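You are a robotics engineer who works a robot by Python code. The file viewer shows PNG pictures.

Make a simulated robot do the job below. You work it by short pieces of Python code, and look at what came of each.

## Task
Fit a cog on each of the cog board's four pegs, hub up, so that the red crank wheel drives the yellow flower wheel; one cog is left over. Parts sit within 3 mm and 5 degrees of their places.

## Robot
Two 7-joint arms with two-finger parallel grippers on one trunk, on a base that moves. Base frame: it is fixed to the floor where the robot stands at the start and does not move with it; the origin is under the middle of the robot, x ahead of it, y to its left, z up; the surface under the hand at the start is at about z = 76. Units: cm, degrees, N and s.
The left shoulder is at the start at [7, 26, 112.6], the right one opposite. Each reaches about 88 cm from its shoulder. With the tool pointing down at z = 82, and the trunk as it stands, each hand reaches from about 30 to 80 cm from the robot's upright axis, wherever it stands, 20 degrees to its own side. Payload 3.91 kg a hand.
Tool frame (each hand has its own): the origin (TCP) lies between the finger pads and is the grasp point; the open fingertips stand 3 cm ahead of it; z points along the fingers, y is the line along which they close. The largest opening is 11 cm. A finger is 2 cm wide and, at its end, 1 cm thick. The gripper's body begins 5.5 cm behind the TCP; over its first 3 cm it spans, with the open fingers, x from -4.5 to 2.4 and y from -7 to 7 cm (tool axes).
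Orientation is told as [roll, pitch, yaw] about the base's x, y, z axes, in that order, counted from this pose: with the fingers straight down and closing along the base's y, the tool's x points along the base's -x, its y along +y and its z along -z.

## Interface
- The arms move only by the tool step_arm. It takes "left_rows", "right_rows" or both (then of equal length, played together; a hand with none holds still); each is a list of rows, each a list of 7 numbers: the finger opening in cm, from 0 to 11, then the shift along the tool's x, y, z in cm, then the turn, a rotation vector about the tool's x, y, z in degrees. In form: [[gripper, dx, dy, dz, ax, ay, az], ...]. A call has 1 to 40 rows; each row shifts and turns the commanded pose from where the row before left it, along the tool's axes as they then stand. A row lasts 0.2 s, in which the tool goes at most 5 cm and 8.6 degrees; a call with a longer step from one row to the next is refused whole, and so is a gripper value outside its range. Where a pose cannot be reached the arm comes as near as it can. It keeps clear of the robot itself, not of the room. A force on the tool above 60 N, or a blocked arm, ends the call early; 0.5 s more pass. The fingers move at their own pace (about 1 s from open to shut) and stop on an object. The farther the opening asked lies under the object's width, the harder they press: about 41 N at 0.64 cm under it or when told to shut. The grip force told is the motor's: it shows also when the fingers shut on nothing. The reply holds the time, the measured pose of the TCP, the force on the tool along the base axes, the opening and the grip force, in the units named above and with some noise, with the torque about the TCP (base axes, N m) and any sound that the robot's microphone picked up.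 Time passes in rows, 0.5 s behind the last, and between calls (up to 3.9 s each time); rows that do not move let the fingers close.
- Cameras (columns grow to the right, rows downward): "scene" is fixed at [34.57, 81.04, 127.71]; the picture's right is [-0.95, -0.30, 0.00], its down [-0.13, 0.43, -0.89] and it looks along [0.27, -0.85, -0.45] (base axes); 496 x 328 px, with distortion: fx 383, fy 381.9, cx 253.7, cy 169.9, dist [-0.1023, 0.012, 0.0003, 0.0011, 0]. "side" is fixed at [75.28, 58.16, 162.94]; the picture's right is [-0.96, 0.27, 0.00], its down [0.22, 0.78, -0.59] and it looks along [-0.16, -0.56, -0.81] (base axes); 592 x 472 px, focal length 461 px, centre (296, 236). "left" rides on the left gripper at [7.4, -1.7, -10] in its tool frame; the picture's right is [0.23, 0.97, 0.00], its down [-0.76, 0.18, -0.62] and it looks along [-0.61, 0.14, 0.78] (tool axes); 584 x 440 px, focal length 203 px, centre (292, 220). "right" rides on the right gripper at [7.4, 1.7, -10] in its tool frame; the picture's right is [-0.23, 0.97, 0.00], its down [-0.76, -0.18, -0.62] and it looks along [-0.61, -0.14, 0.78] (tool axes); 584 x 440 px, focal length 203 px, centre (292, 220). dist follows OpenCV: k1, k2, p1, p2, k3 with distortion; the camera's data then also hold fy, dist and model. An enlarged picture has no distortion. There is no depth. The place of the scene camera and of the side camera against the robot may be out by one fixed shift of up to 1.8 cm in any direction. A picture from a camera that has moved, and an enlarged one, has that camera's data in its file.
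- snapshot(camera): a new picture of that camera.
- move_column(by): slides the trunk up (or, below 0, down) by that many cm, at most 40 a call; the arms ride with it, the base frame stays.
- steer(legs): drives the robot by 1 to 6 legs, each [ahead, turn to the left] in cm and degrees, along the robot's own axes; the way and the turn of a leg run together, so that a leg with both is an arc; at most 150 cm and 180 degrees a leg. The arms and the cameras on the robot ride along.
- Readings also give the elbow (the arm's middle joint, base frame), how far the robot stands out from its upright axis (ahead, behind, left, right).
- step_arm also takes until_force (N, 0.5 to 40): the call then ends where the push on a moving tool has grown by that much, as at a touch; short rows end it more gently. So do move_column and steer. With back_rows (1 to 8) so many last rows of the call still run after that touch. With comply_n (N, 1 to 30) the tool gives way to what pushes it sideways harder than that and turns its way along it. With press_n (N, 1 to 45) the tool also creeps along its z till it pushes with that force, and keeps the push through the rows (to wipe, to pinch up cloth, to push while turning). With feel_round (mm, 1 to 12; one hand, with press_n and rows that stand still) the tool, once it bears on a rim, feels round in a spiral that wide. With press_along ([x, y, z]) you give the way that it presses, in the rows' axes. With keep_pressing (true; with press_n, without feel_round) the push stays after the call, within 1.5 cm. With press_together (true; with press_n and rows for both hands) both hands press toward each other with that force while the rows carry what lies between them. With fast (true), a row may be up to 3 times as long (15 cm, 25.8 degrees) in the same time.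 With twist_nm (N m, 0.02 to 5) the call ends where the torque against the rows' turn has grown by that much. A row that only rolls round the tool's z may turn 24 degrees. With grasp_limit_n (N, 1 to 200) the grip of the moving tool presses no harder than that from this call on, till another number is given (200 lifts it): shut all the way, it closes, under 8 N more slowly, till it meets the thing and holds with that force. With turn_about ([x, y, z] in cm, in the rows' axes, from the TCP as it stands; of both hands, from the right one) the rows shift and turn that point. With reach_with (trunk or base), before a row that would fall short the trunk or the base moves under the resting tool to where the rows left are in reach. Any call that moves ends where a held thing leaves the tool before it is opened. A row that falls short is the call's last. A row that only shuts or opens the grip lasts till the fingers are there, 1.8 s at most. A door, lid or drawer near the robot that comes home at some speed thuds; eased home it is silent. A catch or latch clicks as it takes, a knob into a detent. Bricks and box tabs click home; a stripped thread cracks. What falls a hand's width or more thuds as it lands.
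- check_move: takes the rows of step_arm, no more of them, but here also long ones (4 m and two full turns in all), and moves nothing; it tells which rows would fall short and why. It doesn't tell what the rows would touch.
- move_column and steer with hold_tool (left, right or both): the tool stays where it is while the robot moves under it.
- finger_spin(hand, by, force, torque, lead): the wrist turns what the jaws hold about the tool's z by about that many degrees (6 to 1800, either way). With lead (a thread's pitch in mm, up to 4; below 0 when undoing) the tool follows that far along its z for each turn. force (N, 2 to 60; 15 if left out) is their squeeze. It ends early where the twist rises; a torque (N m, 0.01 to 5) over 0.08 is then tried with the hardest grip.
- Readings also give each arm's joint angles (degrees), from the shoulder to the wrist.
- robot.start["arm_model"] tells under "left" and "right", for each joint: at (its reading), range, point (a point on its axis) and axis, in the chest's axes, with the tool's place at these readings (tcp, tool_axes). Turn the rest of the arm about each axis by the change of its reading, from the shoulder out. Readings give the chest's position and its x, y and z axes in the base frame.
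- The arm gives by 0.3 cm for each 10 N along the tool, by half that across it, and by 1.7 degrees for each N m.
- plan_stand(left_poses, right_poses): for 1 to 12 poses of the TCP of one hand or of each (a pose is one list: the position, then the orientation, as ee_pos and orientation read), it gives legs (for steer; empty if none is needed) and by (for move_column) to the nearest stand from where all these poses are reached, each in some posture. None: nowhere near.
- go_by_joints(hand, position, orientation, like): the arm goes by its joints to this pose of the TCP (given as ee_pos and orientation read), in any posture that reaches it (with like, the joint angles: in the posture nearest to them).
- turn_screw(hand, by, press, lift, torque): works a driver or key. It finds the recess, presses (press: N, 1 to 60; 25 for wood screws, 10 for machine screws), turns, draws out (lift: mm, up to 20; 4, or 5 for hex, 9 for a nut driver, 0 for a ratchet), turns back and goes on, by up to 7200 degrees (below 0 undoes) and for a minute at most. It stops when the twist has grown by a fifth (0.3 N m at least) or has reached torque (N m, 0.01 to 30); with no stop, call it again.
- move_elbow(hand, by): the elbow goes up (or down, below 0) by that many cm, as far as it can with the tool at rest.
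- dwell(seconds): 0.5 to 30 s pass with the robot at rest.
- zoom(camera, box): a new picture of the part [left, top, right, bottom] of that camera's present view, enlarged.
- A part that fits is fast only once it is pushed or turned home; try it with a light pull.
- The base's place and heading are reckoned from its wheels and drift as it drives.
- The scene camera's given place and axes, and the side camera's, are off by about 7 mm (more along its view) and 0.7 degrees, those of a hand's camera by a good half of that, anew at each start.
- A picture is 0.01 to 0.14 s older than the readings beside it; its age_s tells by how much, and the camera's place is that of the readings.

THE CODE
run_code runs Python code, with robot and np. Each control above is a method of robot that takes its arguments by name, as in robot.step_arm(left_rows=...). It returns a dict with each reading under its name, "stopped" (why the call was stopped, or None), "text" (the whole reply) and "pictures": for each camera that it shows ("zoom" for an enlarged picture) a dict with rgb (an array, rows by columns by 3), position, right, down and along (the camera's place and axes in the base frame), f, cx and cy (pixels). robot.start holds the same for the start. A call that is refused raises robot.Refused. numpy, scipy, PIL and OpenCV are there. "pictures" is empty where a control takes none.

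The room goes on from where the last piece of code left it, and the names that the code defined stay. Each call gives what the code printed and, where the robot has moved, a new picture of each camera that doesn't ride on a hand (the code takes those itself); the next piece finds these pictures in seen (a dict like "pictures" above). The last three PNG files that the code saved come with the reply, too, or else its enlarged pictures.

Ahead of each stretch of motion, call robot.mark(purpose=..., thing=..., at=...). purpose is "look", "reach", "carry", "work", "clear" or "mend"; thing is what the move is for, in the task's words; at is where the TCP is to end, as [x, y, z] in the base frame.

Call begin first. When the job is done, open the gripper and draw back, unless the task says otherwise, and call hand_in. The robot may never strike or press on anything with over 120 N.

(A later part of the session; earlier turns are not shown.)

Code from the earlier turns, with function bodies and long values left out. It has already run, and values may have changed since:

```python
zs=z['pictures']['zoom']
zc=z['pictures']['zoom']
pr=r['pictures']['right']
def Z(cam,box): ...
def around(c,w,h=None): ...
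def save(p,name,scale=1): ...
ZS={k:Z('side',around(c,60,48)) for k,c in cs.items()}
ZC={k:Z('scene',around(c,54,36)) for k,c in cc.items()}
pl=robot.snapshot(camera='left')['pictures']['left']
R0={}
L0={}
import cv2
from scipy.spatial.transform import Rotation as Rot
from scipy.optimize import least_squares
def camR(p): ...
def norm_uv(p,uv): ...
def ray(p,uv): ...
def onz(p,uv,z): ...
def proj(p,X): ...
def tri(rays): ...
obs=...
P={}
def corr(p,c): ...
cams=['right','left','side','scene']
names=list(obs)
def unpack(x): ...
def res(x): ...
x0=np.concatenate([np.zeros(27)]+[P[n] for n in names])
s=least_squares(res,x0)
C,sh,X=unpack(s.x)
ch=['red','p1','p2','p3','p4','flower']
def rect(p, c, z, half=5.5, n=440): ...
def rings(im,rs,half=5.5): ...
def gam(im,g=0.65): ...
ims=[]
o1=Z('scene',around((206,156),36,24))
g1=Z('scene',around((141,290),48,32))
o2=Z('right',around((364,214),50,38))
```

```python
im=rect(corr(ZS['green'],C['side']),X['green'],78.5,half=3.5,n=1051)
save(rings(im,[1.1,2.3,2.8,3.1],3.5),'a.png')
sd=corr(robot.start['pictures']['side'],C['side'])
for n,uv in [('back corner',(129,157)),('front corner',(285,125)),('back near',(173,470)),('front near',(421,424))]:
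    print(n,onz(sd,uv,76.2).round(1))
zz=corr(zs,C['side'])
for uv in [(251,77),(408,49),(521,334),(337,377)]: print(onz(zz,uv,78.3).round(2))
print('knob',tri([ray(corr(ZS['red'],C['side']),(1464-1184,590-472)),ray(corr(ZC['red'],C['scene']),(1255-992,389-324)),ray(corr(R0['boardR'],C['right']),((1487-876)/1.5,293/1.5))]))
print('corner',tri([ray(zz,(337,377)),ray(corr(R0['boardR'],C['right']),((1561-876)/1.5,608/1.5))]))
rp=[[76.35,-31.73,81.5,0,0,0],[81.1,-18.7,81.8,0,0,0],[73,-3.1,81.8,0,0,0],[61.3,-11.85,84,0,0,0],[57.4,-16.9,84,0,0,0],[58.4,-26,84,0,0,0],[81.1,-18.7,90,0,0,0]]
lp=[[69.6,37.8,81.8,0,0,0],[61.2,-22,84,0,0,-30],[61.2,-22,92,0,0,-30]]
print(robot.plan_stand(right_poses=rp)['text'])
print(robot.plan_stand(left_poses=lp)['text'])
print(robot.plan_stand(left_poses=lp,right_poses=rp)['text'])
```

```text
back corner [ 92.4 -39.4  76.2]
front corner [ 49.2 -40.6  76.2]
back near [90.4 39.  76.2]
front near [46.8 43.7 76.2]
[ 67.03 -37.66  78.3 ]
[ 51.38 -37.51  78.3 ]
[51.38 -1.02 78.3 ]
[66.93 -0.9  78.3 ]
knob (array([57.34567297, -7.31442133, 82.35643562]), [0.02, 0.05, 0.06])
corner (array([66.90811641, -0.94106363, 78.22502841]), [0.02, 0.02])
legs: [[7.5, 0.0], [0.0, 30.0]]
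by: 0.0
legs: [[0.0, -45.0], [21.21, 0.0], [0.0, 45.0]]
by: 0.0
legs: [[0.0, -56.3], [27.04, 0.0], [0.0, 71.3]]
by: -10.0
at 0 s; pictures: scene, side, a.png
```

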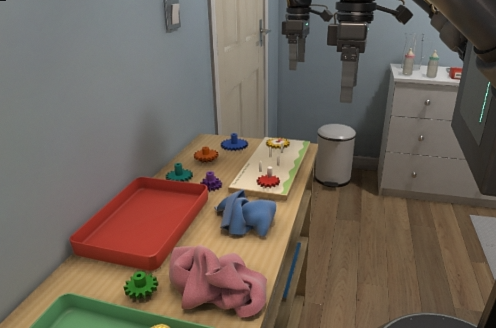

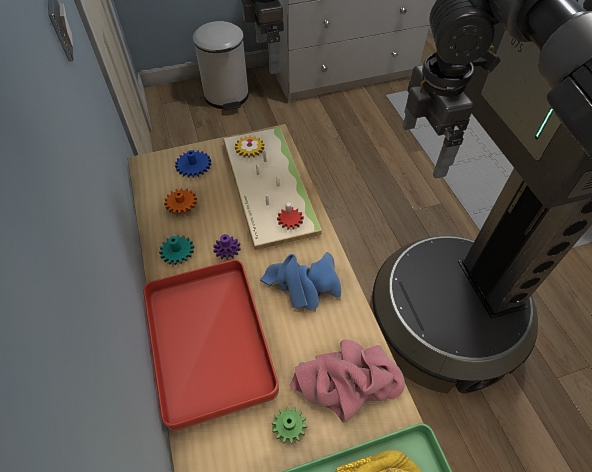

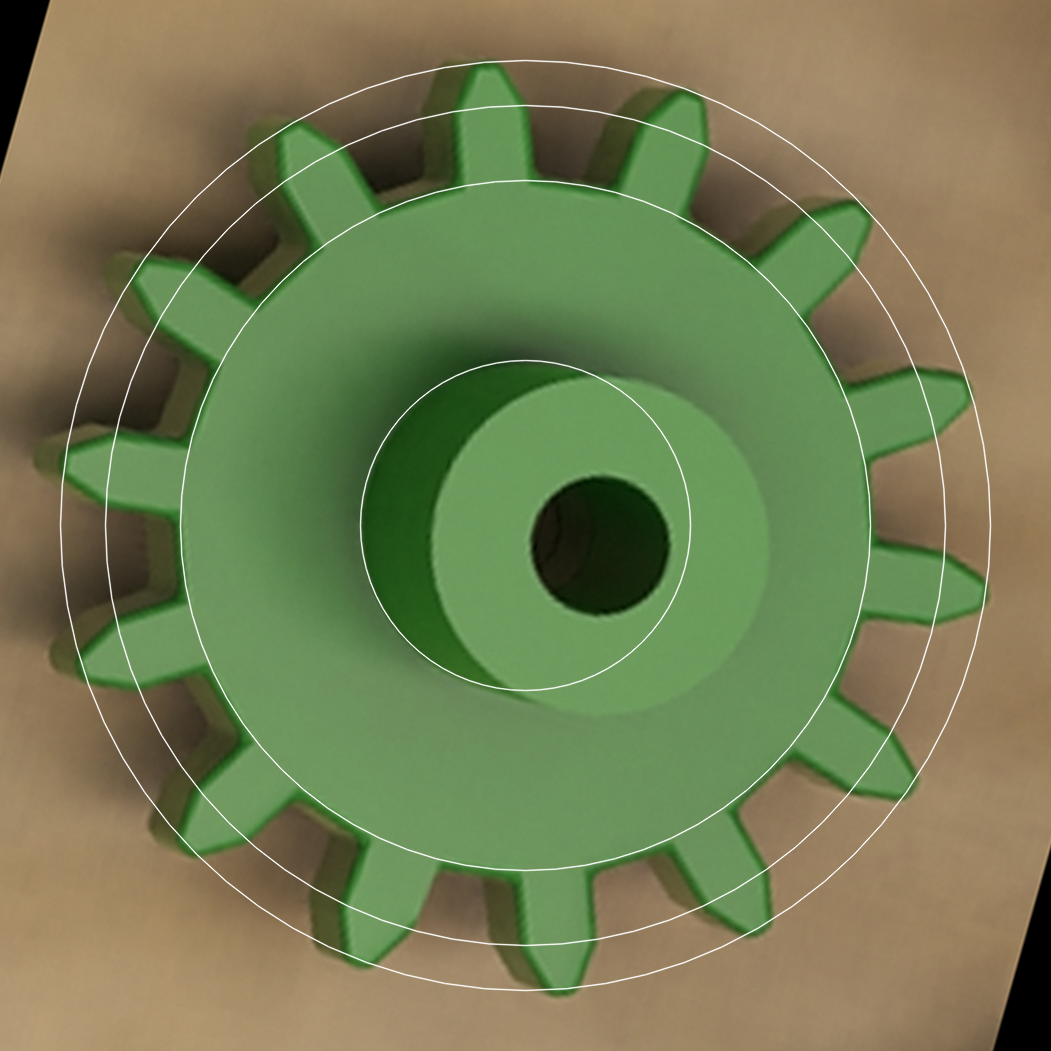

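```python
AM=robot.start['arm_model']
R0t=np.diag([-1.,1,-1])
def Rori(o): return Rot.from_euler('xyz',o,degrees=True).as_matrix()@R0t
def oriR(R): return Rot.from_matrix(R@R0t).as_euler('xyz',degrees=True)
def rod(a,t):
    K=np.array([[0,-a[2],a[1]],[a[2],0,-a[0]],[-a[1],a[0],0]]); return np.eye(3)+np.sin(t)*K+(1-np.cos(t))*K@K
def fk(h,q,elb=False):
    m=AM[h]; R=np.eye(3); t=np.zeros(3)
    for i in range(7):
        a=np.array(m['axis'][i]);a=a/np.linalg.norm(a);p=np.array(m['point'][i])
        if i==3: e=R@p+t
        Ri=rod(a,np.radians(q[i]-m['at'][i])); t=R@(p-Ri@p)+t; R=R@Ri
    out=(R@np.array(m['tcp'])+t, R@np.array(m['tool_axes']).T)
    return out+(e,) if elb else out
def ik(h,pos,R,stand,q0=None,marg=3):
    m=AM[h]; rg=np.array(m['range']); lo,hi=rg[:,0]+marg,rg[:,1]-marg
    q0=np.clip(np.array(m['at'] if q0 is None else q0,float),lo+.01,hi-.01)
    Rb=Rot.from_euler('z',stand[3],degrees=True).as_matrix(); pc=Rb.T@(np.array(pos)-np.array(stand[:3])); Rc=Rb.T@R
    def f(q):
        p,Rq=fk(h,q); return np.concatenate([p-pc,30*Rot.from_matrix(Rq@Rc.T).as_rotvec(),0.002*(q-q0)])
    s=least_squares(f,q0,bounds=(lo,hi),max_nfev=60)
    return s.x,np.linalg.norm(s.fun[:6])
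for stand in [(10,0,112.6,0),(10,0,104,0),(13,0,106,0),(12,-1,106,-10)]:
    print(stand)
    for h,n,pos,yaws in [('right','blue',[76.35,-31.73,81.5],[0,20]),('right','orange',[81.1,-18.7,81.8],[0,20]),('right','purple',[73,-3.1,81.8],[0,20]),('right','p1',[61.3,-11.85,84],[0]),('right','p4',[58.4,-26,84],[0]),('left','green',[69.6,37.8,81.8],[0,-30]),('left','p3',[61.2,-22,84],[0,-30,-60])]:
        for y in yaws:
            q,e=ik(h,pos,Rori([0,0,y]),stand); print('  ',h,n,y,round(e,2),q.round(0))
print([onz(sd,uv,z).round(1) for uv,z in [((373,300),20),((373,300),30)]])
plc=corr(pl,C['left'])
print([onz(plc,(292,48),z).round(1) for z in (5,15,25)])
```

```text
(10, 0, 112.6, 0)
   right blue 0 0.0 [  99.   19. -132.   56.  -60.   28.  131.]
   right blue 20 0.0 [ 100.   18. -137.   57.  -56.   30.  115.]
   right orange 0 0.49 [  91.   -5. -144.   25.  -61.   48.  133.]
   right orange 20 0.49 [  91.   -5. -144.   25.  -61.   48.  113.]
   right purple 0 0.0 [  97.  -10. -126.   50.  -64.   28.  154.]
   right purple 20 0.0 [  98.  -10. -130.   52.  -60.   31.  137.]
   right p1 0 0.46 [ 93.  17. -99.  96. -81.   2. 169.]
   right p4 0 0.0 [ 107.   34. -122.  113.  -65.    4.  165.]
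   left green 0 17.37 [ 115.   22. -144.  111.  -53.   -5. -169.]
   left green -30 25.01 [ 105.   21. -133.  135.  -81.  -33. -169.]
   left p3 0 8.68 [ 103.  -20. -115.   73.  -55.   16. -169.]
   left p3 -30 14.17 [ 118.  -20. -132.   87.  -23.   23. -169.]
   left p3 -60 23.87 [ 124.  -20. -144.   82.    7.   41. -169.]
(10, 0, 104, 0)
   right blue 0 0.0 [ 108.   19. -133.   58.  -66.   33.  130.]
   right blue 20 0.0 [ 109.   18. -137.   60.  -62.   35.  113.]
   right orange 0 0.48 [ 100.   -5. -144.   29.  -67.   52.  130.]
   right orange 20 0.48 [ 100.   -5. -144.   29.  -67.   52.  110.]
   right purple 0 0.0 [ 106.   -9. -124.   53.  -69.   34.  154.]
   right purple 20 0.0 [ 107.  -10. -128.   55.  -65.   37.  137.]
   right p1 0 1.22 [ 105.   16. -102.   97.  -81.   15.  169.]
   right p4 0 0.0 [ 117.   35. -119.  115.  -70.   15.  167.]
   left green 0 17.3 [ 125.   23. -144.  115.  -52.    3. -169.]
   left green -30 25.21 [ 114.   24. -128.  140.  -81.  -23. -169.]
   left p3 0 8.01 [ 112.  -20. -112.   73.  -57.   25. -169.]
   left p3 -30 12.23 [ 127.  -20. -132.   85.  -19.   33. -169.]
   left p3 -60 20.31 [ 129.  -20. -144.   74.   15.   55. -169.]
(13, 0, 106, 0)
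   right blue 0 0.0 [ 107.   25. -128.   70.  -66.   25.  135.]
   right blue 20 0.0 [ 109.   24. -132.   71.  -63.   27.  117.]
   right orange 0 0.0 [ 104.    3. -134.   49.  -64.   38.  139.]
   right orange 20 0.0 [ 105.    3. -137.   51.  -60.   40.  123.]
   right purple 0 0.0 [ 104.   -4. -118.   65.  -69.   25.  160.]
   right purple 20 0.0 [ 106.   -5. -121.   66.  -66.   27.  142.]
   right p1 0 3.15 [ 102.   18. -100.  101.  -81.   13.  169.]
   right p4 0 0.53 [ 106.   40. -103.  120.  -81.    9.  169.]
   left green 0 15.95 [ 124.   25. -144.  119.  -53.   -0. -169.]
   left green -30 23.32 [ 112.   24. -129.  141.  -81.  -24. -169.]
   left p3 0 7.33 [ 108.  -20. -106.   75.  -63.   19. -169.]
   left p3 -30 11.74 [ 125.  -20. -127.   90.  -26.   28. -169.]
   left p3 -60 20.69 [ 131.  -20. -144.   81.   14.   49. -169.]
(12, -1, 106, -10)
   right blue 0 0.0 [ 104.    2. -138.   48.  -61.   41.  131.]
   right blue 20 0.0 [ 105.    2. -142.   50.  -56.   43.  115.]
   right orange 0 2.34 [  99.  -16. -144.   28.  -61.   52.  136.]
   right orange 20 2.34 [  99.  -16. -144.   28.  -61.   52.  116.]
   right purple 0 2.04 [ 103.  -20. -121.   48.  -68.   32.  151.]
   right purple 20 2.04 [ 103.  -20. -121.   48.  -68.   32.  132.]
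   right p1 0 0.0 [ 104.    2. -103.   92.  -77.   14.  169.]
   right p4 0 0.0 [ 112.   22. -115.  108.  -68.   14.  165.]
   left green 0 15.89 [ 126.   41. -144.  127.  -64.   -6. -169.]
   left green -30 22.51 [ 113.   34. -136.  141.  -81.  -24. -169.]
   left p3 0 1.29 [ 110.  -20. -117.   68.  -63.   29. -169.]
   left p3 -30 5.54 [ 125.  -20. -139.   86.  -22.   34. -169.]
   left p3 -60 15.89 [ 134.  -20. -144.   91.   -1.   38. -169.]
[array([27.1, -8.1, 20. ]), array([30.4, -3.5, 30. ])]
[array([27.,  6.,  5.]), array([27.2,  6. , 15. ]), array([27.5,  6.1, 25. ])]
at 0 s; pictures: none, as the robot has not moved
```

```python
import time
def ikfree(h,pos,stand,q0=None,marg=8):
    m=AM[h]; rg=np.array(m['range']); lo,hi=rg[:,0]+marg,rg[:,1]-marg; lo[3]=30
    q0=np.clip(np.array(m['at'] if q0 is None else q0,float),lo+.01,hi-.01)
    Rb=Rot.from_euler('z',stand[3],degrees=True).as_matrix(); pc=Rb.T@(np.array(pos)-np.array(stand[:3]))
    def f(q):
        p,Rq=fk(h,q); return np.concatenate([p-pc,30*(Rq[:,2]-[0,0,-1]),0.002*(q-q0)])
    s=least_squares(f,q0,bounds=(lo,hi),max_nfev=40)
    return s.x,np.linalg.norm(s.fun[:6]),oriR(Rb@fk(h,s.x)[1])[2]
T=[('right',[76.35,-31.73,81.5]),('right',[81.1,-18.7,81.8]),('right',[73,-3.1,81.8]),('right',[73,-3.1,90]),('right',[57.4,-16.9,84]),('left',[69.6,37.8,81.8]),('left',[61.2,-22,84]),('left',[61.2,-22,92])]
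t=time.time()
for stand in [(13,0,108,0),(15,0,108,0),(15,0,108,-5),(15,0,108,-10),(14,-6,108,0),(14,-10,108,0),(14,-10,108,5),(14,-14,108,0),(14,-14,108,5),(14,-14,108,10),(14,-4,108,-5),(15,0,100,-5),(15,0,112,-5)]:
    print(stand,[round(ikfree(h,p,stand,marg=5)[1],1) for h,p in T])
print(time.time()-t)
```

```text
(13, 0, 108, 0) [np.float64(0.0), np.float64(0.0), np.float64(0.0), np.float64(0.0), np.float64(0.0), np.float64(0.0), np.float64(7.8), np.float64(7.7)]
(15, 0, 108, 0) [np.float64(0.0), np.float64(0.0), np.float64(0.0), np.float64(0.0), np.float64(0.0), np.float64(0.0), np.float64(7.6), np.float64(7.5)]
(15, 0, 108, -5) [np.float64(0.0), np.float64(0.0), np.float64(0.0), np.float64(0.0), np.float64(0.0), np.float64(0.0), np.float64(4.8), np.float64(4.7)]
(15, 0, 108, -10) [np.float64(0.0), np.float64(0.2), np.float64(0.4), np.float64(0.5), np.float64(0.0), np.float64(0.0), np.float64(1.9), np.float64(2.0)]
(14, -6, 108, 0) [np.float64(0.0), np.float64(0.0), np.float64(0.0), np.float64(0.0), np.float64(0.0), np.float64(0.0), np.float64(3.3), np.float64(3.2)]
(14, -10, 108, 0) [np.float64(0.0), np.float64(0.0), np.float64(1.0), np.float64(1.1), np.float64(0.0), np.float64(0.0), np.float64(0.4), np.float64(0.3)]
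(14, -10, 108, 5) [np.float64(0.0), np.float64(0.0), np.float64(0.0), np.float64(0.0), np.float64(0.0), np.float64(0.0), np.float64(3.2), np.float64(3.1)]
(14, -14, 108, 0) [np.float64(0.0), np.float64(0.0), np.float64(3.3), np.float64(3.4), np.float64(0.0), np.float64(0.0), np.float64(0.0), np.float64(0.0)]
(14, -14, 108, 5) [np.float64(0.0), np.float64(0.0), np.float64(0.6), np.float64(0.8), np.float64(0.0), np.float64(0.0), np.float64(0.3), np.float64(0.2)]
(14, -14, 108, 10) [np.float64(0.0), np.float64(0.0), np.float64(0.0), np.float64(0.0), np.float64(0.0), np.float64(0.0), np.float64(3.1), np.float64(2.9)]
(14, -4, 108, -5) [np.float64(0.0), np.float64(0.0), np.float64(0.3), np.float64(0.5), np.float64(0.0), np.float64(0.0), np.float64(1.9), np.float64(1.9)]
(15, 0, 100, -5) [np.float64(0.0), np.float64(0.0), np.float64(0.0), np.float64(0.0), np.float64(0.0), np.float64(0.0), np.float64(4.7), np.float64(4.9)]
(15, 0, 112, -5) [np.float64(0.0), np.float64(0.0), np.float64(0.0), np.float64(0.0), np.float64(0.0), np.float64(0.0), np.float64(4.8), np.float64(4.7)]
2.5910117626190186
at 0 s; pictures: none, as the robot has not moved
```

```python
from scipy import ndimage as ndi
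def outline(N,ph=0.,step=None):
    rp=0.2*N; rr=rp-0.5; rt=rp+0.32; pts=[]
    a0=np.arcsin(0.25/rr)
    for k in range(N):
        a=np.radians(ph)+2*np.pi*k/N; c,s=np.cos(a),np.sin(a)
        loc=[(rr*np.cos(a0),-.25),(rp,-.25),(rt,-.09),(rt,.09),(rp,.25),(rr*np.cos(a0),.25),(rr*np.cos(np.pi/N),rr*np.sin(np.pi/N))]
        pts+=[(c*x-s*y,s*x+c*y) for x,y in loc]
    return np.array(pts)
def circ(r,n=48):
    a=np.linspace(0,2*np.pi,n,endpoint=False); return np.stack([r*np.cos(a),r*np.sin(a)],1)
DIM=dict(t1=1.0,b2=1.3,t2=2.3,H=4.3)
def prisms(k,D=None,dph=0):
    D=D or DIM; hub=(circ(1.1),0.5,D['H'])
    return {'red':[(outline(14),0,D['t1'])],'flower':[(outline(18),0,D['t1'])],'blue':[(outline(22),0,D['t1']),hub],'teal':[(outline(18),0,D['t1']),hub],
     'orange':[(outline(10,dph),0,D['t1']),(outline(18),D['b2'],D['t2']),hub],'green':[(outline(14),D['b2'],D['t2']),hub],
     'purple':[(outline(14),0,D['t1']),(outline(10,dph),D['b2'],D['t2']),hub]}[k]
def poseR(x): return Rot.from_rotvec(np.radians([x[4],x[5],0])).as_matrix()@Rot.from_euler('z',x[3],degrees=True).as_matrix()
def W(x,L): return L@poseR(x).T+np.array(x[:3])
def lift(o,z): return np.c_[o,np.full(len(o),z)]
def mpts(prs):
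    L=[]
    for o,z0,z1 in prs:
        o2=np.vstack([o*(1-t)+np.roll(o,-1,0)*t for t in(0.25,0.75)])
        L+=[lift(o2,z0),lift(o2,z1)]+[lift(o,z0+(z1-z0)*t) for t in (0.3,0.7)]
    return np.vstack(L)
def render(p,prs,x,ss=2):
    h,w=p['rgb'].shape[:2]; m=np.zeros((h*ss,w*ss),np.uint8)
    for o,z0,z1 in prs:
        a=np.round((proj(p,W(x,lift(o,z0)))*ss-.5)*16).astype(np.int32); b=np.round((proj(p,W(x,lift(o,z1)))*ss-.5)*16).astype(np.int32)
        cv2.fillPoly(m,[a],1,8,4);cv2.fillPoly(m,[b],1,8,4)
        for i in range(len(o)):
            j=(i+1)%len(o); cv2.fillConvexPoly(m,np.array([a[i],a[j],b[j],b[i]]),1,8,4)
    return m
def cmask(rgb,k):
    hsv=cv2.cvtColor(cv2.GaussianBlur(rgb.astype(np.float32)/255,(0,0),0.8),cv2.COLOR_RGB2HSV); h,s,v=hsv[...,0],hsv[...,1],hsv[...,2]
    return {'red':((h<14)|(h>345))&(s>.5),'flower':(h>36)&(h<58)&(s>.62),'blue':(h>205)&(h<245)&(s>.42),'teal':(h>140)&(h<190)&(s>.4),
      'orange':(h>8)&(h<30)&(s>.74),'green':(h>80)&(h<140)&(s>.35),'purple':(h>260)&(h<320)&(s>.3)}[k]&(v>0.05)
def edges(p,k,prs,x,rng):
    # silhouette points of the model, and where the picture has the edge
    ss=2; m=render(p,prs,x,ss); L=mpts(prs); uv=proj(p,W(x,L)); h,w=p['rgb'].shape[:2]
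    g=cv2.GaussianBlur(m.astype(np.float32),(0,0),2.0)
    S=lambda im,q,s=1: ndi.map_coordinates(im,[q[...,1]*s-.5,q[...,0]*s-.5],order=1,mode='nearest')
    gv=S(g,uv,ss); gy,gx=np.gradient(g); n=-np.stack([S(gx,uv,ss),S(gy,uv,ss)],1); nn=np.linalg.norm(n,axis=1)
    ok=(gv<0.70)&(nn>0.14)&(uv[:,0]>3)&(uv[:,0]<w-3)&(uv[:,1]>3)&(uv[:,1]<h-3)
    idx=np.where(ok)[0]; n=n[idx]/nn[idx,None]; uv=uv[idx]
    t=np.arange(-rng,rng+.01,0.25); q=uv[:,None]+t[None,:,None]*n[:,None]
    key='_m'+k
    cm=cmask(p['rgb'],k).astype(np.float32)
    im=cv2.GaussianBlur(p['rgb'].astype(np.float32),(0,0),0.7)
    d=n[:,None]*0.8
    G=np.sqrt(sum((S(im[...,c],q+d)-S(im[...,c],q-d))**2 for c in range(3)))
    gate=(S(cm,q-n[:,None]*3)>.5)&(S(cm,q+n[:,None]*3)<.5)
    G=G*gate; j=G.argmax(1); good=(G.max(1)>6)&(j>0)&(j<len(t)-1)
    return idx[good],(uv+t[j][:,None]*n)[good],n[good]
def fit(views,k,x0,free=(0,1,2,3),dph=0,dims=(),rngs=(12,8,5,3,3),prior=None,verbose=True):
    x=np.array(x0,float); D=dict(DIM); free=list(free)
    for rng in rngs:
        E=[edges(p,k,prisms(k,D,dph),x,rng) for p in views]
        L0_=mpts(prisms(k,D,dph))
        def f(v):
            xx=x.copy(); xx[free]=v[:len(free)]
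            L=mpts(prisms(k,{**D,**dict(zip(dims,v[len(free):]))},dph)) if dims else L0_
            Pw=W(xx,L)
            r=[((proj(p,Pw[i])-e)*n).sum(1) for p,(i,e,n) in zip(views,E) if len(i)]
            return np.concatenate(r)
        s=least_squares(f,np.r_[x[free],[D[d] for d in dims]],loss='soft_l1',f_scale=0.7)
        x[free]=s.x[:len(free)]; D.update(zip(dims,s.x[len(free):]))
    if verbose: print(k,x.round(2),{d:round(float(D[d]),2) for d in dims},'n',[len(e[0]) for e in E],'med',np.median(np.abs(s.fun)).round(2))
    return x
NT={'red':14,'flower':18,'blue':22,'teal':18,'orange':18,'green':14,'purple':14}
def scanph(views,k,x,span=None,step=1.5,dph=0):
    span=span or 360/NT[k]; prs=prisms(k,None,dph); ms=[cmask(p['rgb'],k) for p in views]; sc=[]
    A=np.arange(0,span,step)+x[3]
    for a in A:
        xx=np.array(x,float); xx[3]=a; sc.append(sum(((render(p,prs,xx,1)>0)!=m).sum() for p,m in zip(views,ms)))
    return A[int(np.argmin(sc))],sc
def overlay(p,items,g=0.7):
    im=gam(p['rgb'],g).copy()
    for k,x in items:
        for o,z0,z1 in prisms(k):
            cv2.polylines(im,[np.round((proj(p,W(x,lift(o,z1)))-.5)*16).astype(np.int32)],True,(255,255,255),1,cv2.LINE_AA,4)
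    return im
cr=lambda p:corr(p,C['right']); csd=lambda p:corr(p,C['side']); csc=lambda p:corr(p,C['scene']); cl=lambda p:corr(p,C['left'])
V={'red':[csd(ZS['red']),csc(ZC['red']),cr(R0['boardR'])],'flower':[csd(ZS['flower']),cr(R0['boardL']),cl(L0['board'])],
'blue':[csd(ZS['blue']),csc(ZC['blue']),cr(R0['cogs'])],'teal':[csd(ZS['teal']),csc(ZC['teal'])],'orange':[csd(ZS['orange']),csc(o1),cr(o2)],
'green':[csd(ZS['green']),csc(ZC['green']),cl(L0['green'])],'purple':[csd(ZS['purple']),csc(ZC['purple']),cr(R0['purple']),cl(L0['purple'])]}
G0={}
for k in V:
    x=np.array([X[k][0],X[k][1],78.4 if k in('red','flower') else 76.24,0,0,0])
    x[3],_=scanph(V[k],k,x)
    x=fit(V[k],k,x,verbose=False)
    if k in('orange','purple'):
        x[3],sc=scanph(V[k],k,x,180,360/NT[k]); print(sc)
    G0[k]=fit(V[k],k,x,dims={'red':['t1'],'flower':['t1'],'blue':['t1','H'],'teal':['t1','H'],'orange':['b2','t2','H'],'green':['t2','H'],'purple':['t1','t2','H']}[k])
save(np.vstack([np.hstack([overlay(V[k][0],[(k,G0[k])]) for k in ks]) for ks in (['red','flower','blue'],['orange','green','purple'])]),'a.png')
save(overlay(V['orange'][1],[('orange',G0['orange'])],.5),'b.png',2)
```

```text
red [57.34 -5.82 78.47 13.23  0.    0.  ] {'t1': 0.92} n [136, 119, 175] med 0.5
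flower [ 61.17 -31.81  78.5   14.67   0.     0.  ] {'t1': 0.9} n [173, 245, 170] med 0.5
blue [ 76.34 -31.71  76.39  15.47   0.     0.  ] {'t1': 0.91, 'H': 4.13} n [210, 216, 240] med 0.5
teal [83.93 -5.64 76.41 17.42  0.    0.  ] {'t1': 0.88, 'H': 4.11} n [140, 141] med 0.27
[np.int64(11010), np.int64(11380), np.int64(11301), np.int64(11008), np.int64(11495), np.int64(10737), np.int64(11577), np.int64(10724), np.int64(11610)]
orange [ 81.12 -18.7   76.32 158.26   0.     0.  ] {'b2': 1.25, 't2': 2.17, 'H': 4.19} n [183, 150, 194] med 0.76
green [69.62 37.84 76.28  4.67  0.    0.  ] {'t2': 2.22, 'H': 4.25} n [125, 147, 115] med 0.52
[np.int64(26084), np.int64(28169), np.int64(29240), np.int64(27037), np.int64(26958), np.int64(29140), np.int64(28451)]
purple [72.98 -3.1  76.41  2.97  0.    0.  ] {'t1': 0.9, 't2': 2.1, 'H': 4.12} n [117, 112, 149, 147] med 0.49
at 0 s; pictures: a.png, b.png
```

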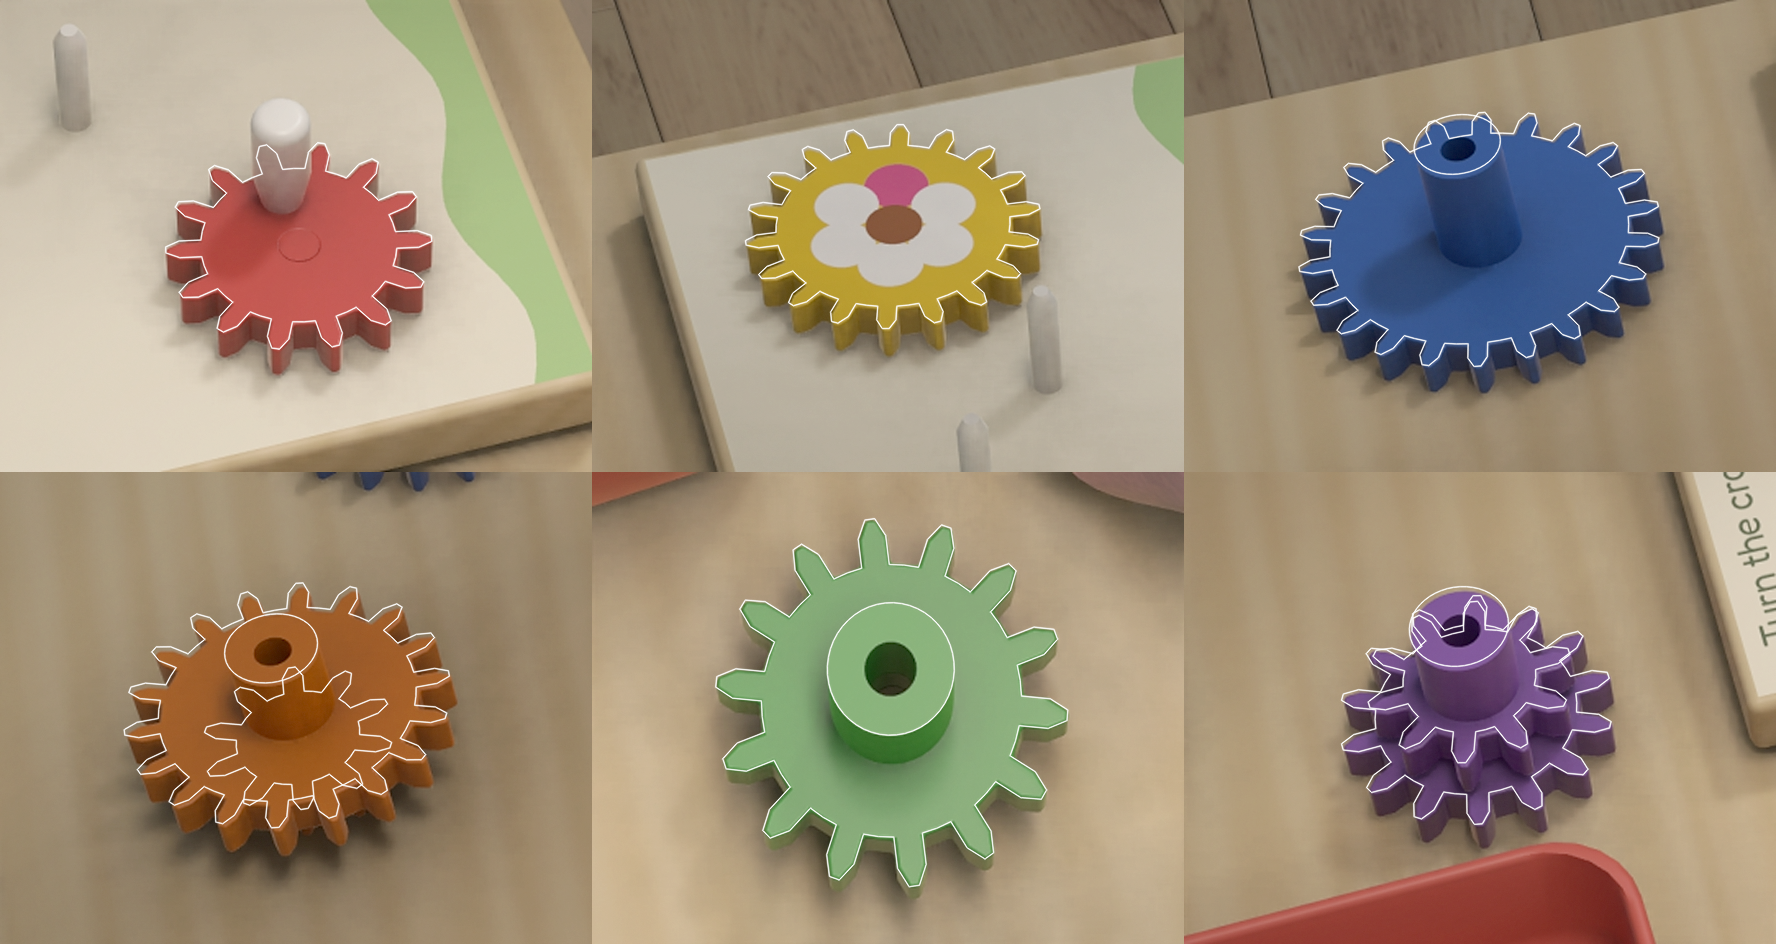

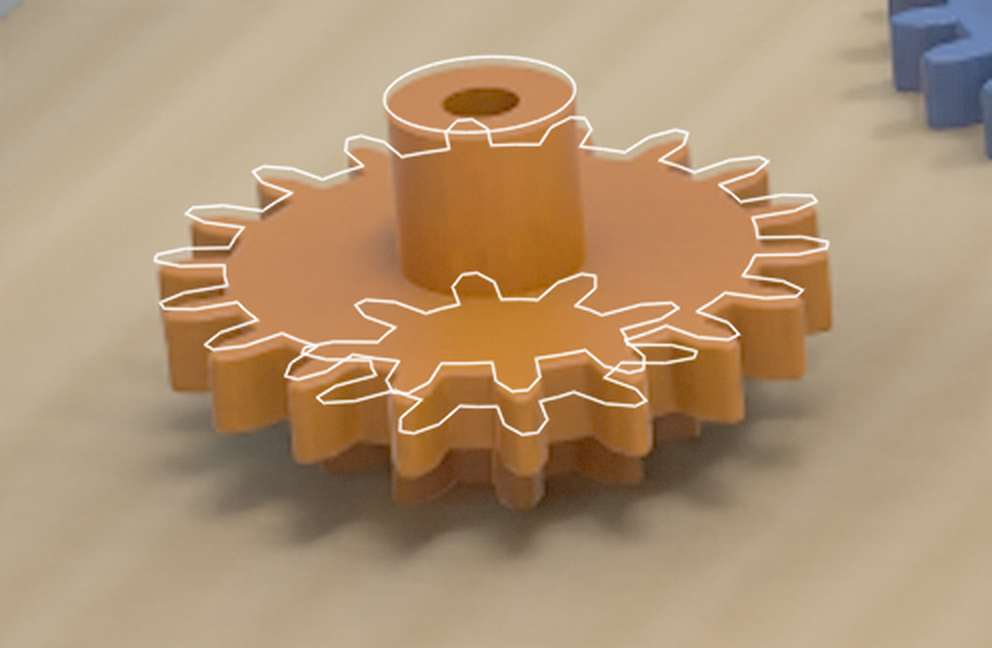

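```python
DIM.update(t1=.9,b2=1.2,t2=2.1,H=4.1)
for k in V:
    x=G0[k].copy(); x[2]=78.5 if k in('red','flower') else 76.42
    G0[k]=fit(V[k],k,x)
def draw(im,p,x,o,z,col=(255,255,255),sc=1):
    cv2.polylines(im,[np.round((proj(p,W(x,lift(o,z)))*sc-.5)*16).astype(np.int32)],True,col,1,cv2.LINE_AA,4)
def up(p,sc,g=.55): return cv2.resize(gam(p['rgb'],g),None,fx=sc,fy=sc,interpolation=cv2.INTER_CUBIC)
p=V['orange'][1]; im=up(p,3); draw(im,p,G0['orange'],outline(10),0,sc=3); draw(im,p,G0['orange'],outline(18),2.1,(0,255,255),3); save(im,'a.png')
ims=[]
for p in (V['purple'][2],V['purple'][3]):
    im=up(p,1.5); draw(im,p,G0['purple'],outline(10),2.1,sc=1.5); draw(im,p,G0['purple'],outline(14),.9,(0,255,255),1.5); ims.append(im)
save(np.hstack(ims),'b.png')
F1=Z('right',around((185,240),150,113));F2=Z('right',around((430,205),150,113))
save(np.hstack([gam(F1['rgb']),gam(F2['rgb'])]),'c.png',1.5)
```

```text
red [57.34 -5.82 78.48 13.24  0.    0.  ] {} n [138, 109, 170] med 0.5
flower [ 61.18 -31.81  78.5   14.67   0.     0.  ] {} n [174, 246, 169] med 0.5
blue [ 76.34 -31.71  76.4   15.45   0.     0.  ] {} n [214, 222, 242] med 0.5
teal [83.93 -5.63 76.41 17.4   0.    0.  ] {} n [138, 141] med 0.46
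orange [ 81.12 -18.7   76.39 158.22   0.     0.  ] {} n [179, 148, 190] med 0.99
green [69.62 37.84 76.41  4.61  0.    0.  ] {} n [124, 140, 112] med 0.71
purple [72.98 -3.1  76.43  2.98  0.    0.  ] {} n [116, 109, 145, 146] med 0.5
at 0 s; pictures: a.png, b.png, c.png
```

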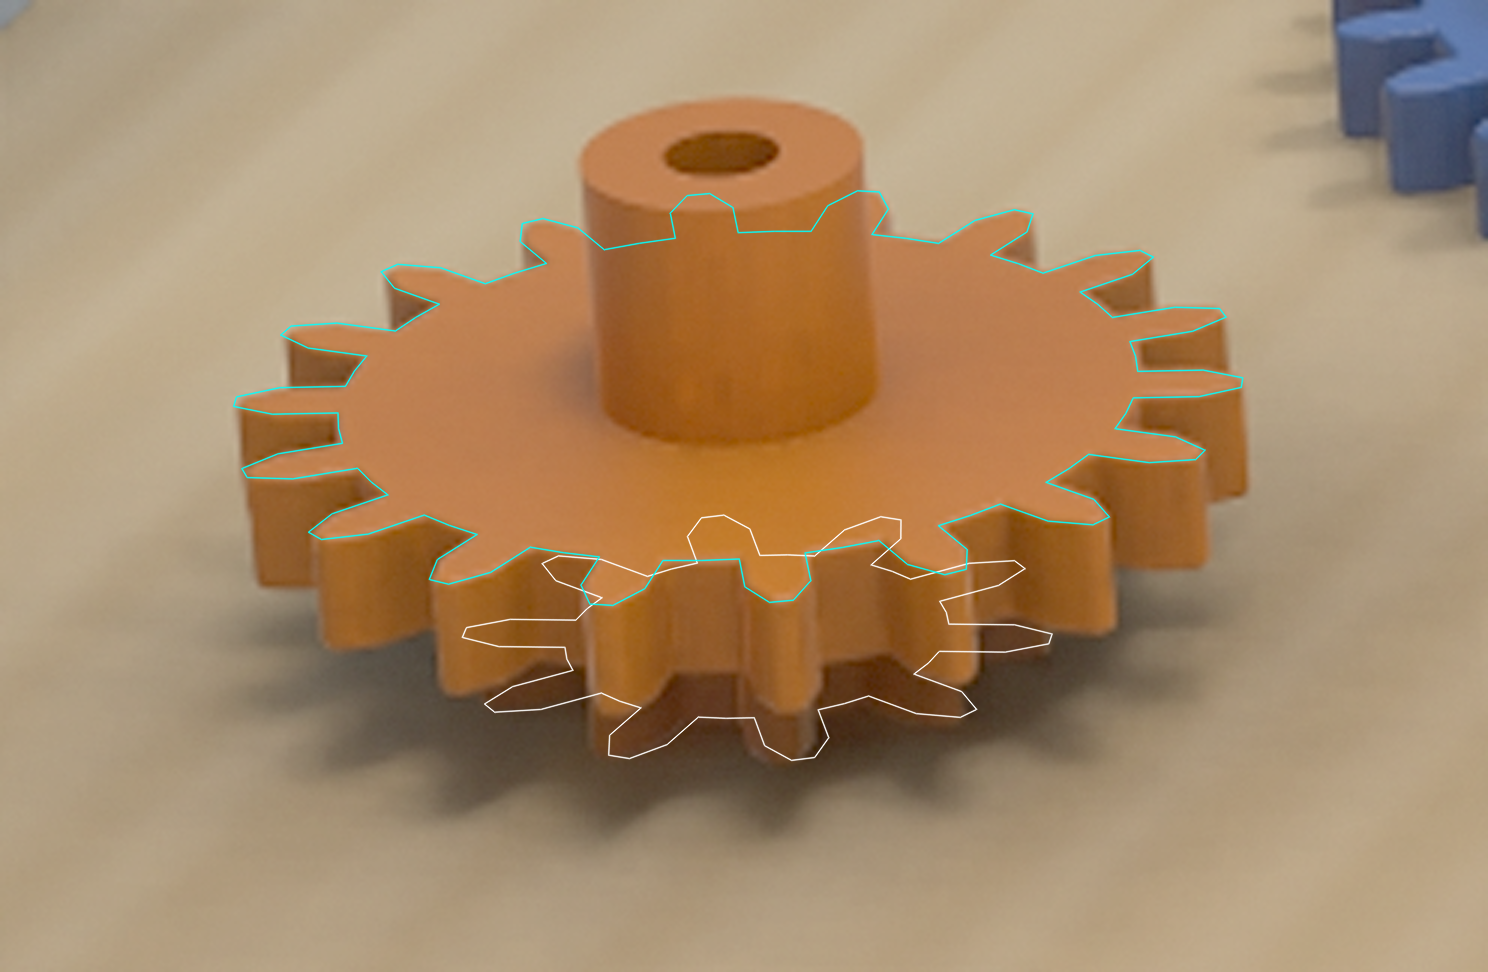

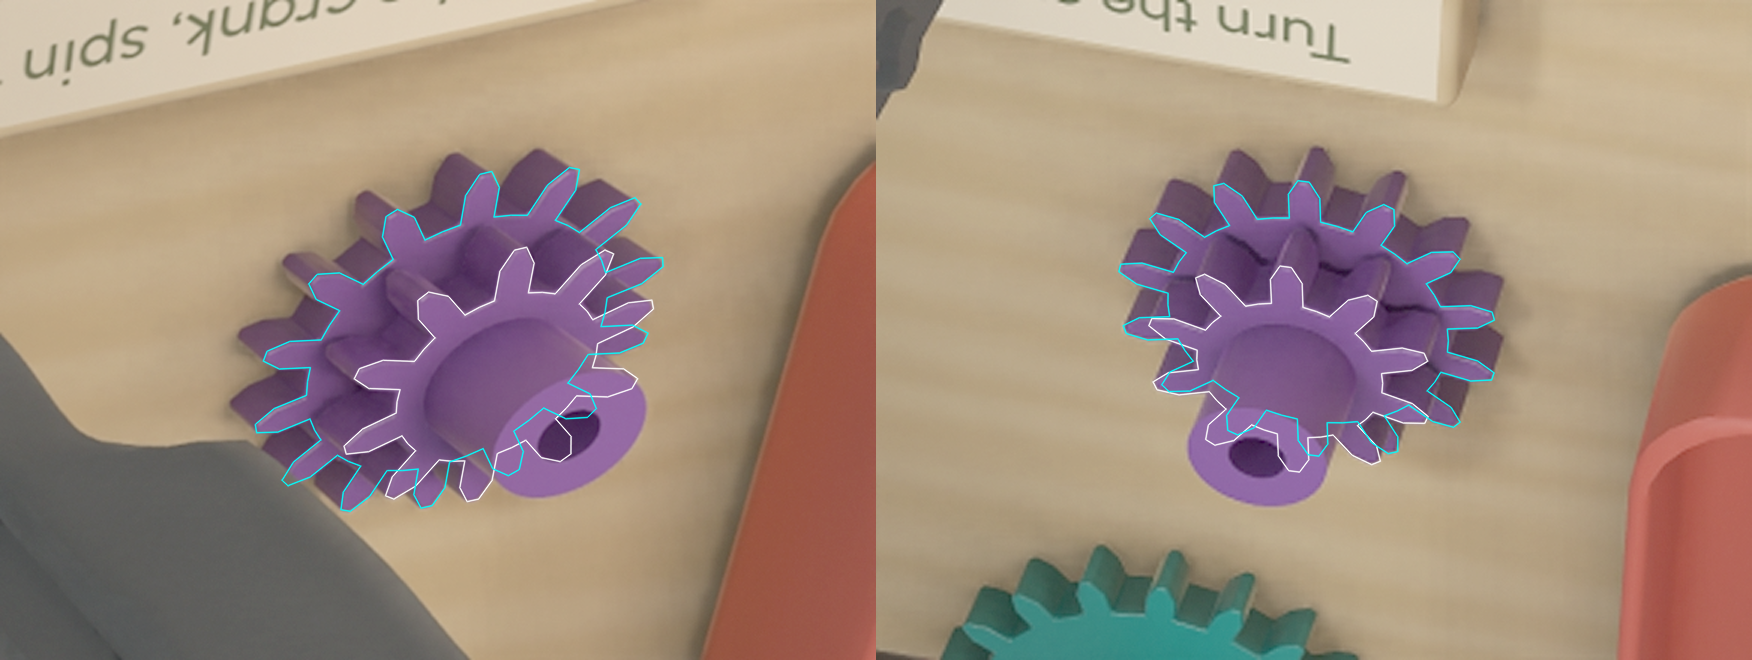

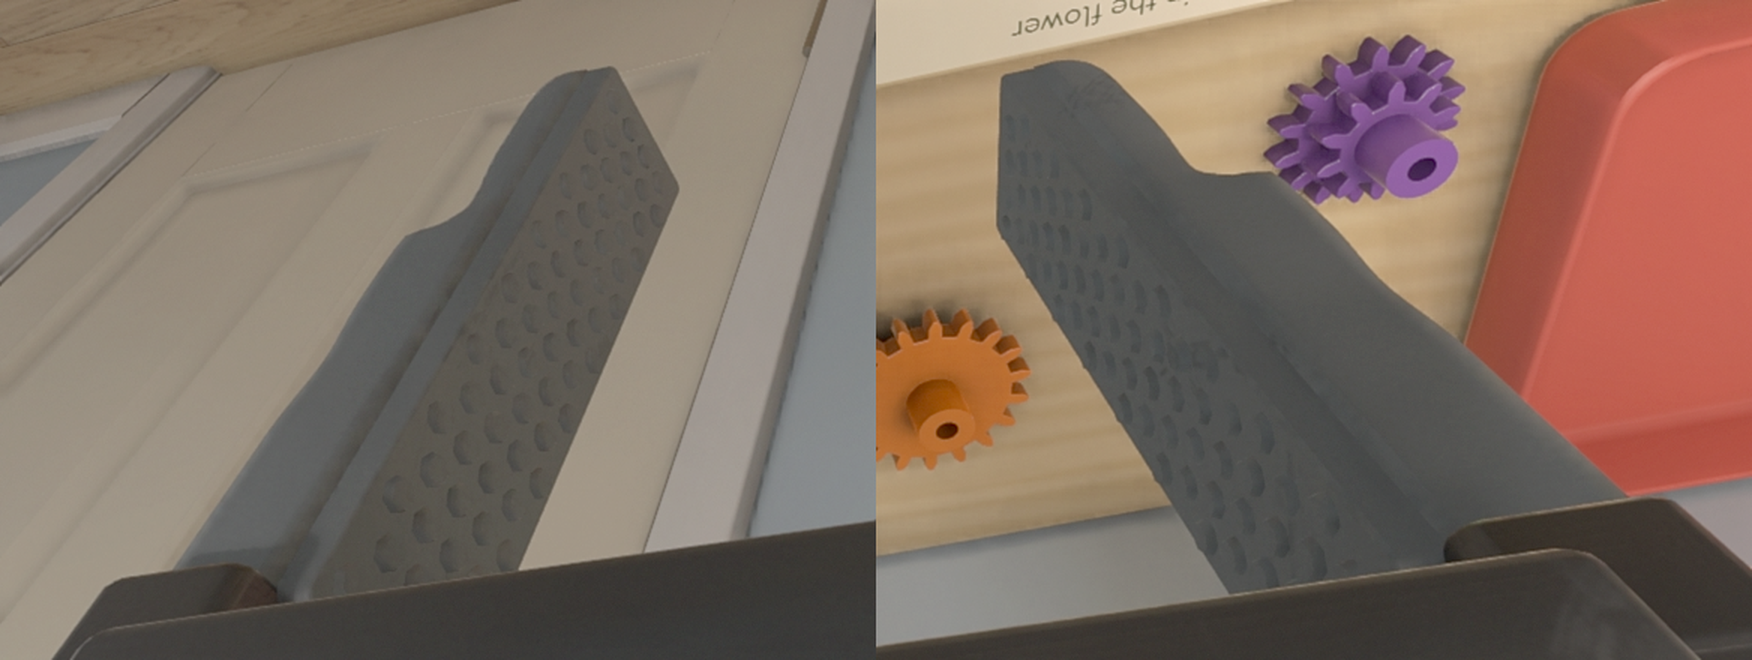

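```python
G0['orange'][3]-=40
p=V['orange'][1]; im=up(p,2); draw(im,p,G0['orange'],outline(10),0,sc=2); save(im,'a.png')
def az(a,b): return np.degrees(np.arctan2(b[1]-a[1],b[0]-a[0]))
def wrap(a,m): return (a+m/2)%m-m/2
def mesh_phase(pa,Na,pha,pb,Nb):
    th=az(pa,pb); return th+180+(0.5-(pha-th)*Na/360)*360/Nb
def mesh_err(pa,Na,pha,pb,Nb,phb): return wrap((phb-mesh_phase(pa,Na,pha,pb,Nb))*Nb/360,1)*0.4*np.pi
phb=mesh_phase(X['red'],14,G0['red'][3],X['p1'],22); print('blue turn',wrap(phb-G0['blue'][3],360/22))
pho=mesh_phase(X['p1'],22,phb,X['p2'],10); php=mesh_phase(X['flower'],18,G0['flower'][3],X['p4'],14)
do=wrap(pho-G0['orange'][3],36); dp=wrap(php-G0['purple'][3],360/14)
for i in(-1,0,1):
    for j in(-1,0,1):
        o_=G0['orange'][3]+do+36*i; p_=G0['purple'][3]+dp+360/14*j
        g_=mesh_phase(X['p2'],18,o_,X['p3'],14)
        print(round(do+36*i,1),round(dp+360/14*j,1),'green',round(wrap(g_-G0['green'][3],360/14),1),'misfit cm',round(mesh_err(X['p4'],10,p_,X['p3'],14,g_),2))
for stand in [(13,0,112.6,0),(12,0.8,112.6,8)]:
    print(stand)
    for h,n,pos,yaws in [('right','blue',[76.35,-31.73,81.],[20,40]),('right','orange',[81.1,-18.7,81.8],[20,40]),('right','purple',[73,-3.1,81.8],[20,40]),('right','p1',[61.3,-11.85,84],[20,40]),('right','p2',[57.4,-16.9,84],[20,40]),('right','p4',[58.4,-26,84],[20,40]),('left','green',[69.6,37.8,81.8],[50,75])]:
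        for y in yaws:
            q,e=ik(h,pos,Rori([0,0,y]),stand); print('  ',h,n,y,round(e,2),q.round(0))
for hd in(-15,-20,-25):
    for y in (20,45):
        q,e=ik('left',[61.2,-22,84],Rori([0,0,y]),(13,0,112.6,hd)); print(hd,y,round(e,2),q.round(0))
# finger corners in the tool frame, by the nominal camera
st=robot.start; Rt=Rori(st['right_orientation']); t=np.array(st['right_ee_pos'])
for p,uv in [(F1,(616/1.5,67/1.5)),(F1,(680/1.5,188/1.5)),(F2,((1000-876)/1.5,75/1.5)),(F2,((997-876)/1.5,224/1.5))]:
    o,d=ray(p,uv); o=Rt.T@(o-t); d=Rt.T@d; print(o.round(2),(o+d*(3-o[2])/d[2]).round(2))
print(F1['position'],F2['position'],pr['position'])
```

```text
blue turn 6.273904593720948
-53.1 -28.8 green 7.6 misfit cm -0.56
-53.1 -3.0 green 7.6 misfit cm 0.34
-53.1 22.7 green 7.6 misfit cm -0.02
-17.1 -28.8 green 12.8 misfit cm -0.3
-17.1 -3.0 green 12.8 misfit cm 0.59
-17.1 22.7 green 12.8 misfit cm 0.23
18.9 -28.8 green -7.8 misfit cm -0.05
18.9 -3.0 green -7.8 misfit cm -0.41
18.9 22.7 green -7.8 misfit cm 0.49
(13, 0, 112.6, 0)
   right blue 20 0.0 [ 101.   24. -132.   69.  -57.   23.  118.]
   right blue 40 0.0 [ 103.   23. -136.   70.  -54.   24.  100.]
   right orange 20 0.0 [  98.    2. -138.   48.  -56.   36.  124.]
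   right orange 40 0.0 [  99.    2. -142.   51.  -51.   38.  108.]
   right purple 20 0.0 [  99.   -6. -123.   63.  -62.   23.  142.]
   right purple 40 0.0 [ 100.   -6. -127.   65.  -59.   25.  125.]
   right p1 20 0.0 [ 104.   15. -116.  107.  -64.    6.  161.]
   right p1 40 0.0 [ 105.   14. -118.  107.  -63.    7.  141.]
   right p2 20 0.0 [ 105.   23. -118.  119.  -64.    2.  164.]
   right p2 40 0.0 [ 106.   22. -119.  119.  -63.    2.  144.]
   right p4 20 0.0 [ 108.   36. -123.  120.  -64.    2.  150.]
   right p4 40 0.0 [ 108.   35. -124.  120.  -63.    2.  130.]
   left green 50 0.0 [ 109.   36. -138.   88.  -53.   16. -169.]
   left green 75 0.0 [  97.   42. -114.   84.  -72.    7. -152.]
(12, 0.8, 112.6, 8)
   right blue 20 0.0 [ 104.   37. -133.   76.  -58.   18.  119.]
   right blue 40 0.0 [ 105.   36. -137.   77.  -55.   20.  100.]
   right orange 20 0.0 [ 100.   18. -132.   60.  -59.   27.  125.]
   right orange 40 0.0 [ 101.   17. -137.   62.  -55.   29.  107.]
   right purple 20 0.0 [ 100.    8. -122.   75.  -63.   17.  146.]
   right purple 40 0.0 [ 101.    7. -125.   76.  -60.   19.  128.]
   right p1 20 0.0 [ 105.   26. -119.  115.  -64.    4.  164.]
   right p1 40 0.0 [ 106.   25. -120.  115.  -63.    4.  144.]
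   right p2 20 0.0 [ 107.   33. -121.  126.  -64.   -1.  166.]
   right p2 40 0.0 [ 107.   33. -122.  126.  -64.   -1.  146.]
   right p4 20 0.0 [ 111.   48. -127.  125.  -65.   -0.  151.]
   right p4 40 0.0 [ 111.   47. -127.  125.  -65.   -0.  131.]
   left green 50 0.0 [ 106.   20. -141.   76.  -48.   25. -169.]
   left green 75 0.0 [  97.   25. -116.   70.  -70.   13. -157.]
-15 20 0.0 [  99.  -17. -114.   65.  -69.   19. -151.]
-15 45 0.0 [  97.  -17. -110.   64.  -73.   16. -128.]
-20 20 0.0 [  99.  -10. -111.   73.  -71.   15. -146.]
-20 45 0.0 [  97.   -9. -108.   72.  -74.   12. -123.]
-25 20 0.0 [  98.   -2. -109.   81.  -72.   11. -142.]
-25 45 0.0 [  97.   -2. -106.   80.  -75.    9. -118.]
[ 7.53  1.88 -9.78] [ 1.17 -5.4   3.  ]
[ 7.53  1.88 -9.78] [-0.78 -5.43  3.  ]
[ 7.53  1.88 -9.78] [1.16 6.01 3.  ]
[ 7.53  1.88 -9.78] [-0.78  6.02  3.  ]
[ 47.89 -28.94 117.44] [ 47.89 -28.94 117.44] [ 47.89 -28.94 117.44]
at 0 s; pictures: a.png
```

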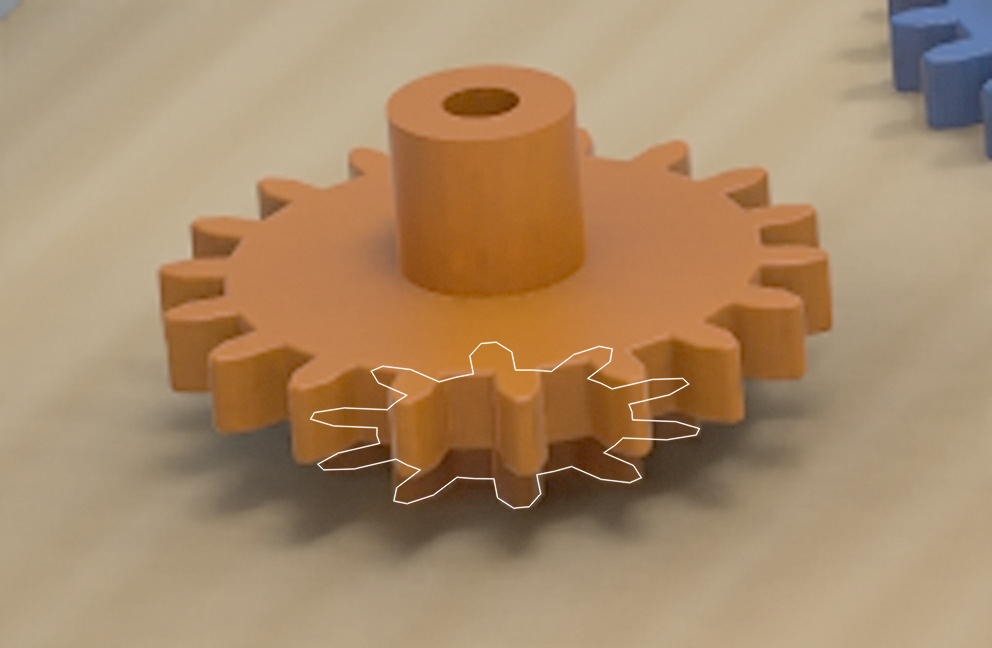

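```python
from scipy.spatial.transform import Slerp
def rows_from(poses,grips):
    rows=[]
    for (p0,Ra),(p1,Rb),g in zip(poses[:-1],poses[1:],grips):
        rows.append([float(g)]+list(map(float,Ra.T@(p1-p0)))+list(map(float,np.degrees(Rot.from_matrix(Ra.T@Rb).as_rotvec()))))
    return rows
def path(p0,Ra,wps,Rb,g,vmax=3.6,rspan=(0,1),rad=4.,nmin=3):
    pts=[np.array(p0,float)]+[np.array(w,float) for w in wps]; D=[pts[0]]
    for a,b,c in zip(pts[:-2],pts[1:-1],pts[2:]):
        la,lc=np.linalg.norm(a-b),np.linalg.norm(c-b); s=b+(a-b)/la*min(rad,la*.5); e=b+(c-b)/lc*min(rad,lc*.5)
        D+=[(1-t)**2*s+2*t*(1-t)*b+t*t*e for t in np.linspace(0,1,12)]
    D=np.array(D+[pts[-1]]); S=np.r_[0,np.cumsum(np.linalg.norm(np.diff(D,axis=0),axis=1))]; L=max(S[-1],1e-6)
    ang=np.degrees(Rot.from_matrix(Ra.T@Rb).magnitude()); sl=Slerp([0,1],Rot.from_matrix([Ra,Rb]))
    n=max(nmin,int(np.ceil(1.5*L/vmax)))
    while True:
        t=np.linspace(0,1,n+1); u=3*t*t-2*t**3
        w=np.clip((u-rspan[0])/(rspan[1]-rspan[0]),0,1)
        poses=[(np.array([np.interp(ui*L,S,D[:,j]) for j in range(3)]),sl(wi).as_matrix()) for ui,wi in zip(u,w)]
        rows=rows_from(poses,[g]*n)
        if max(np.linalg.norm(r[4:]) for r in rows)<7.5: return rows
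        n+=1
def pose(r,h): return np.array(r[h+'_ee_pos'],float),Rori(r[h+'_orientation'])
Y=lambda y:Rori([0,0,y])
sh=np.array([13,0,0.])
seq=[pose(st,'right')]+[(np.array(p)-sh,Y(y)) for p,y in [([76.35,-31.7,88],28),([76.35,-31.7,81],28),([76.35,-31.7,89],28),([61.3,-11.85,89],34),([61.3,-11.85,83],34),([61.3,-11.85,89],34),([81.1,-18.7,89],20),([81.1,-18.7,81.8],20),([81.1,-18.7,90],20),([57.4,-16.9,90],39),([57.4,-16.9,84],39),([57.4,-16.9,89],39),([73,-3.1,89],50),([73,-3.1,81.8],50),([73,-3.1,90],50),([58.4,-26,90],21),([58.4,-26,84],21)]]
c=robot.check_move(right_rows=rows_from(seq,[5]*20)); print(c['text'])
```

```text
every row is in reach
at 0 s; pictures: scene, side
```

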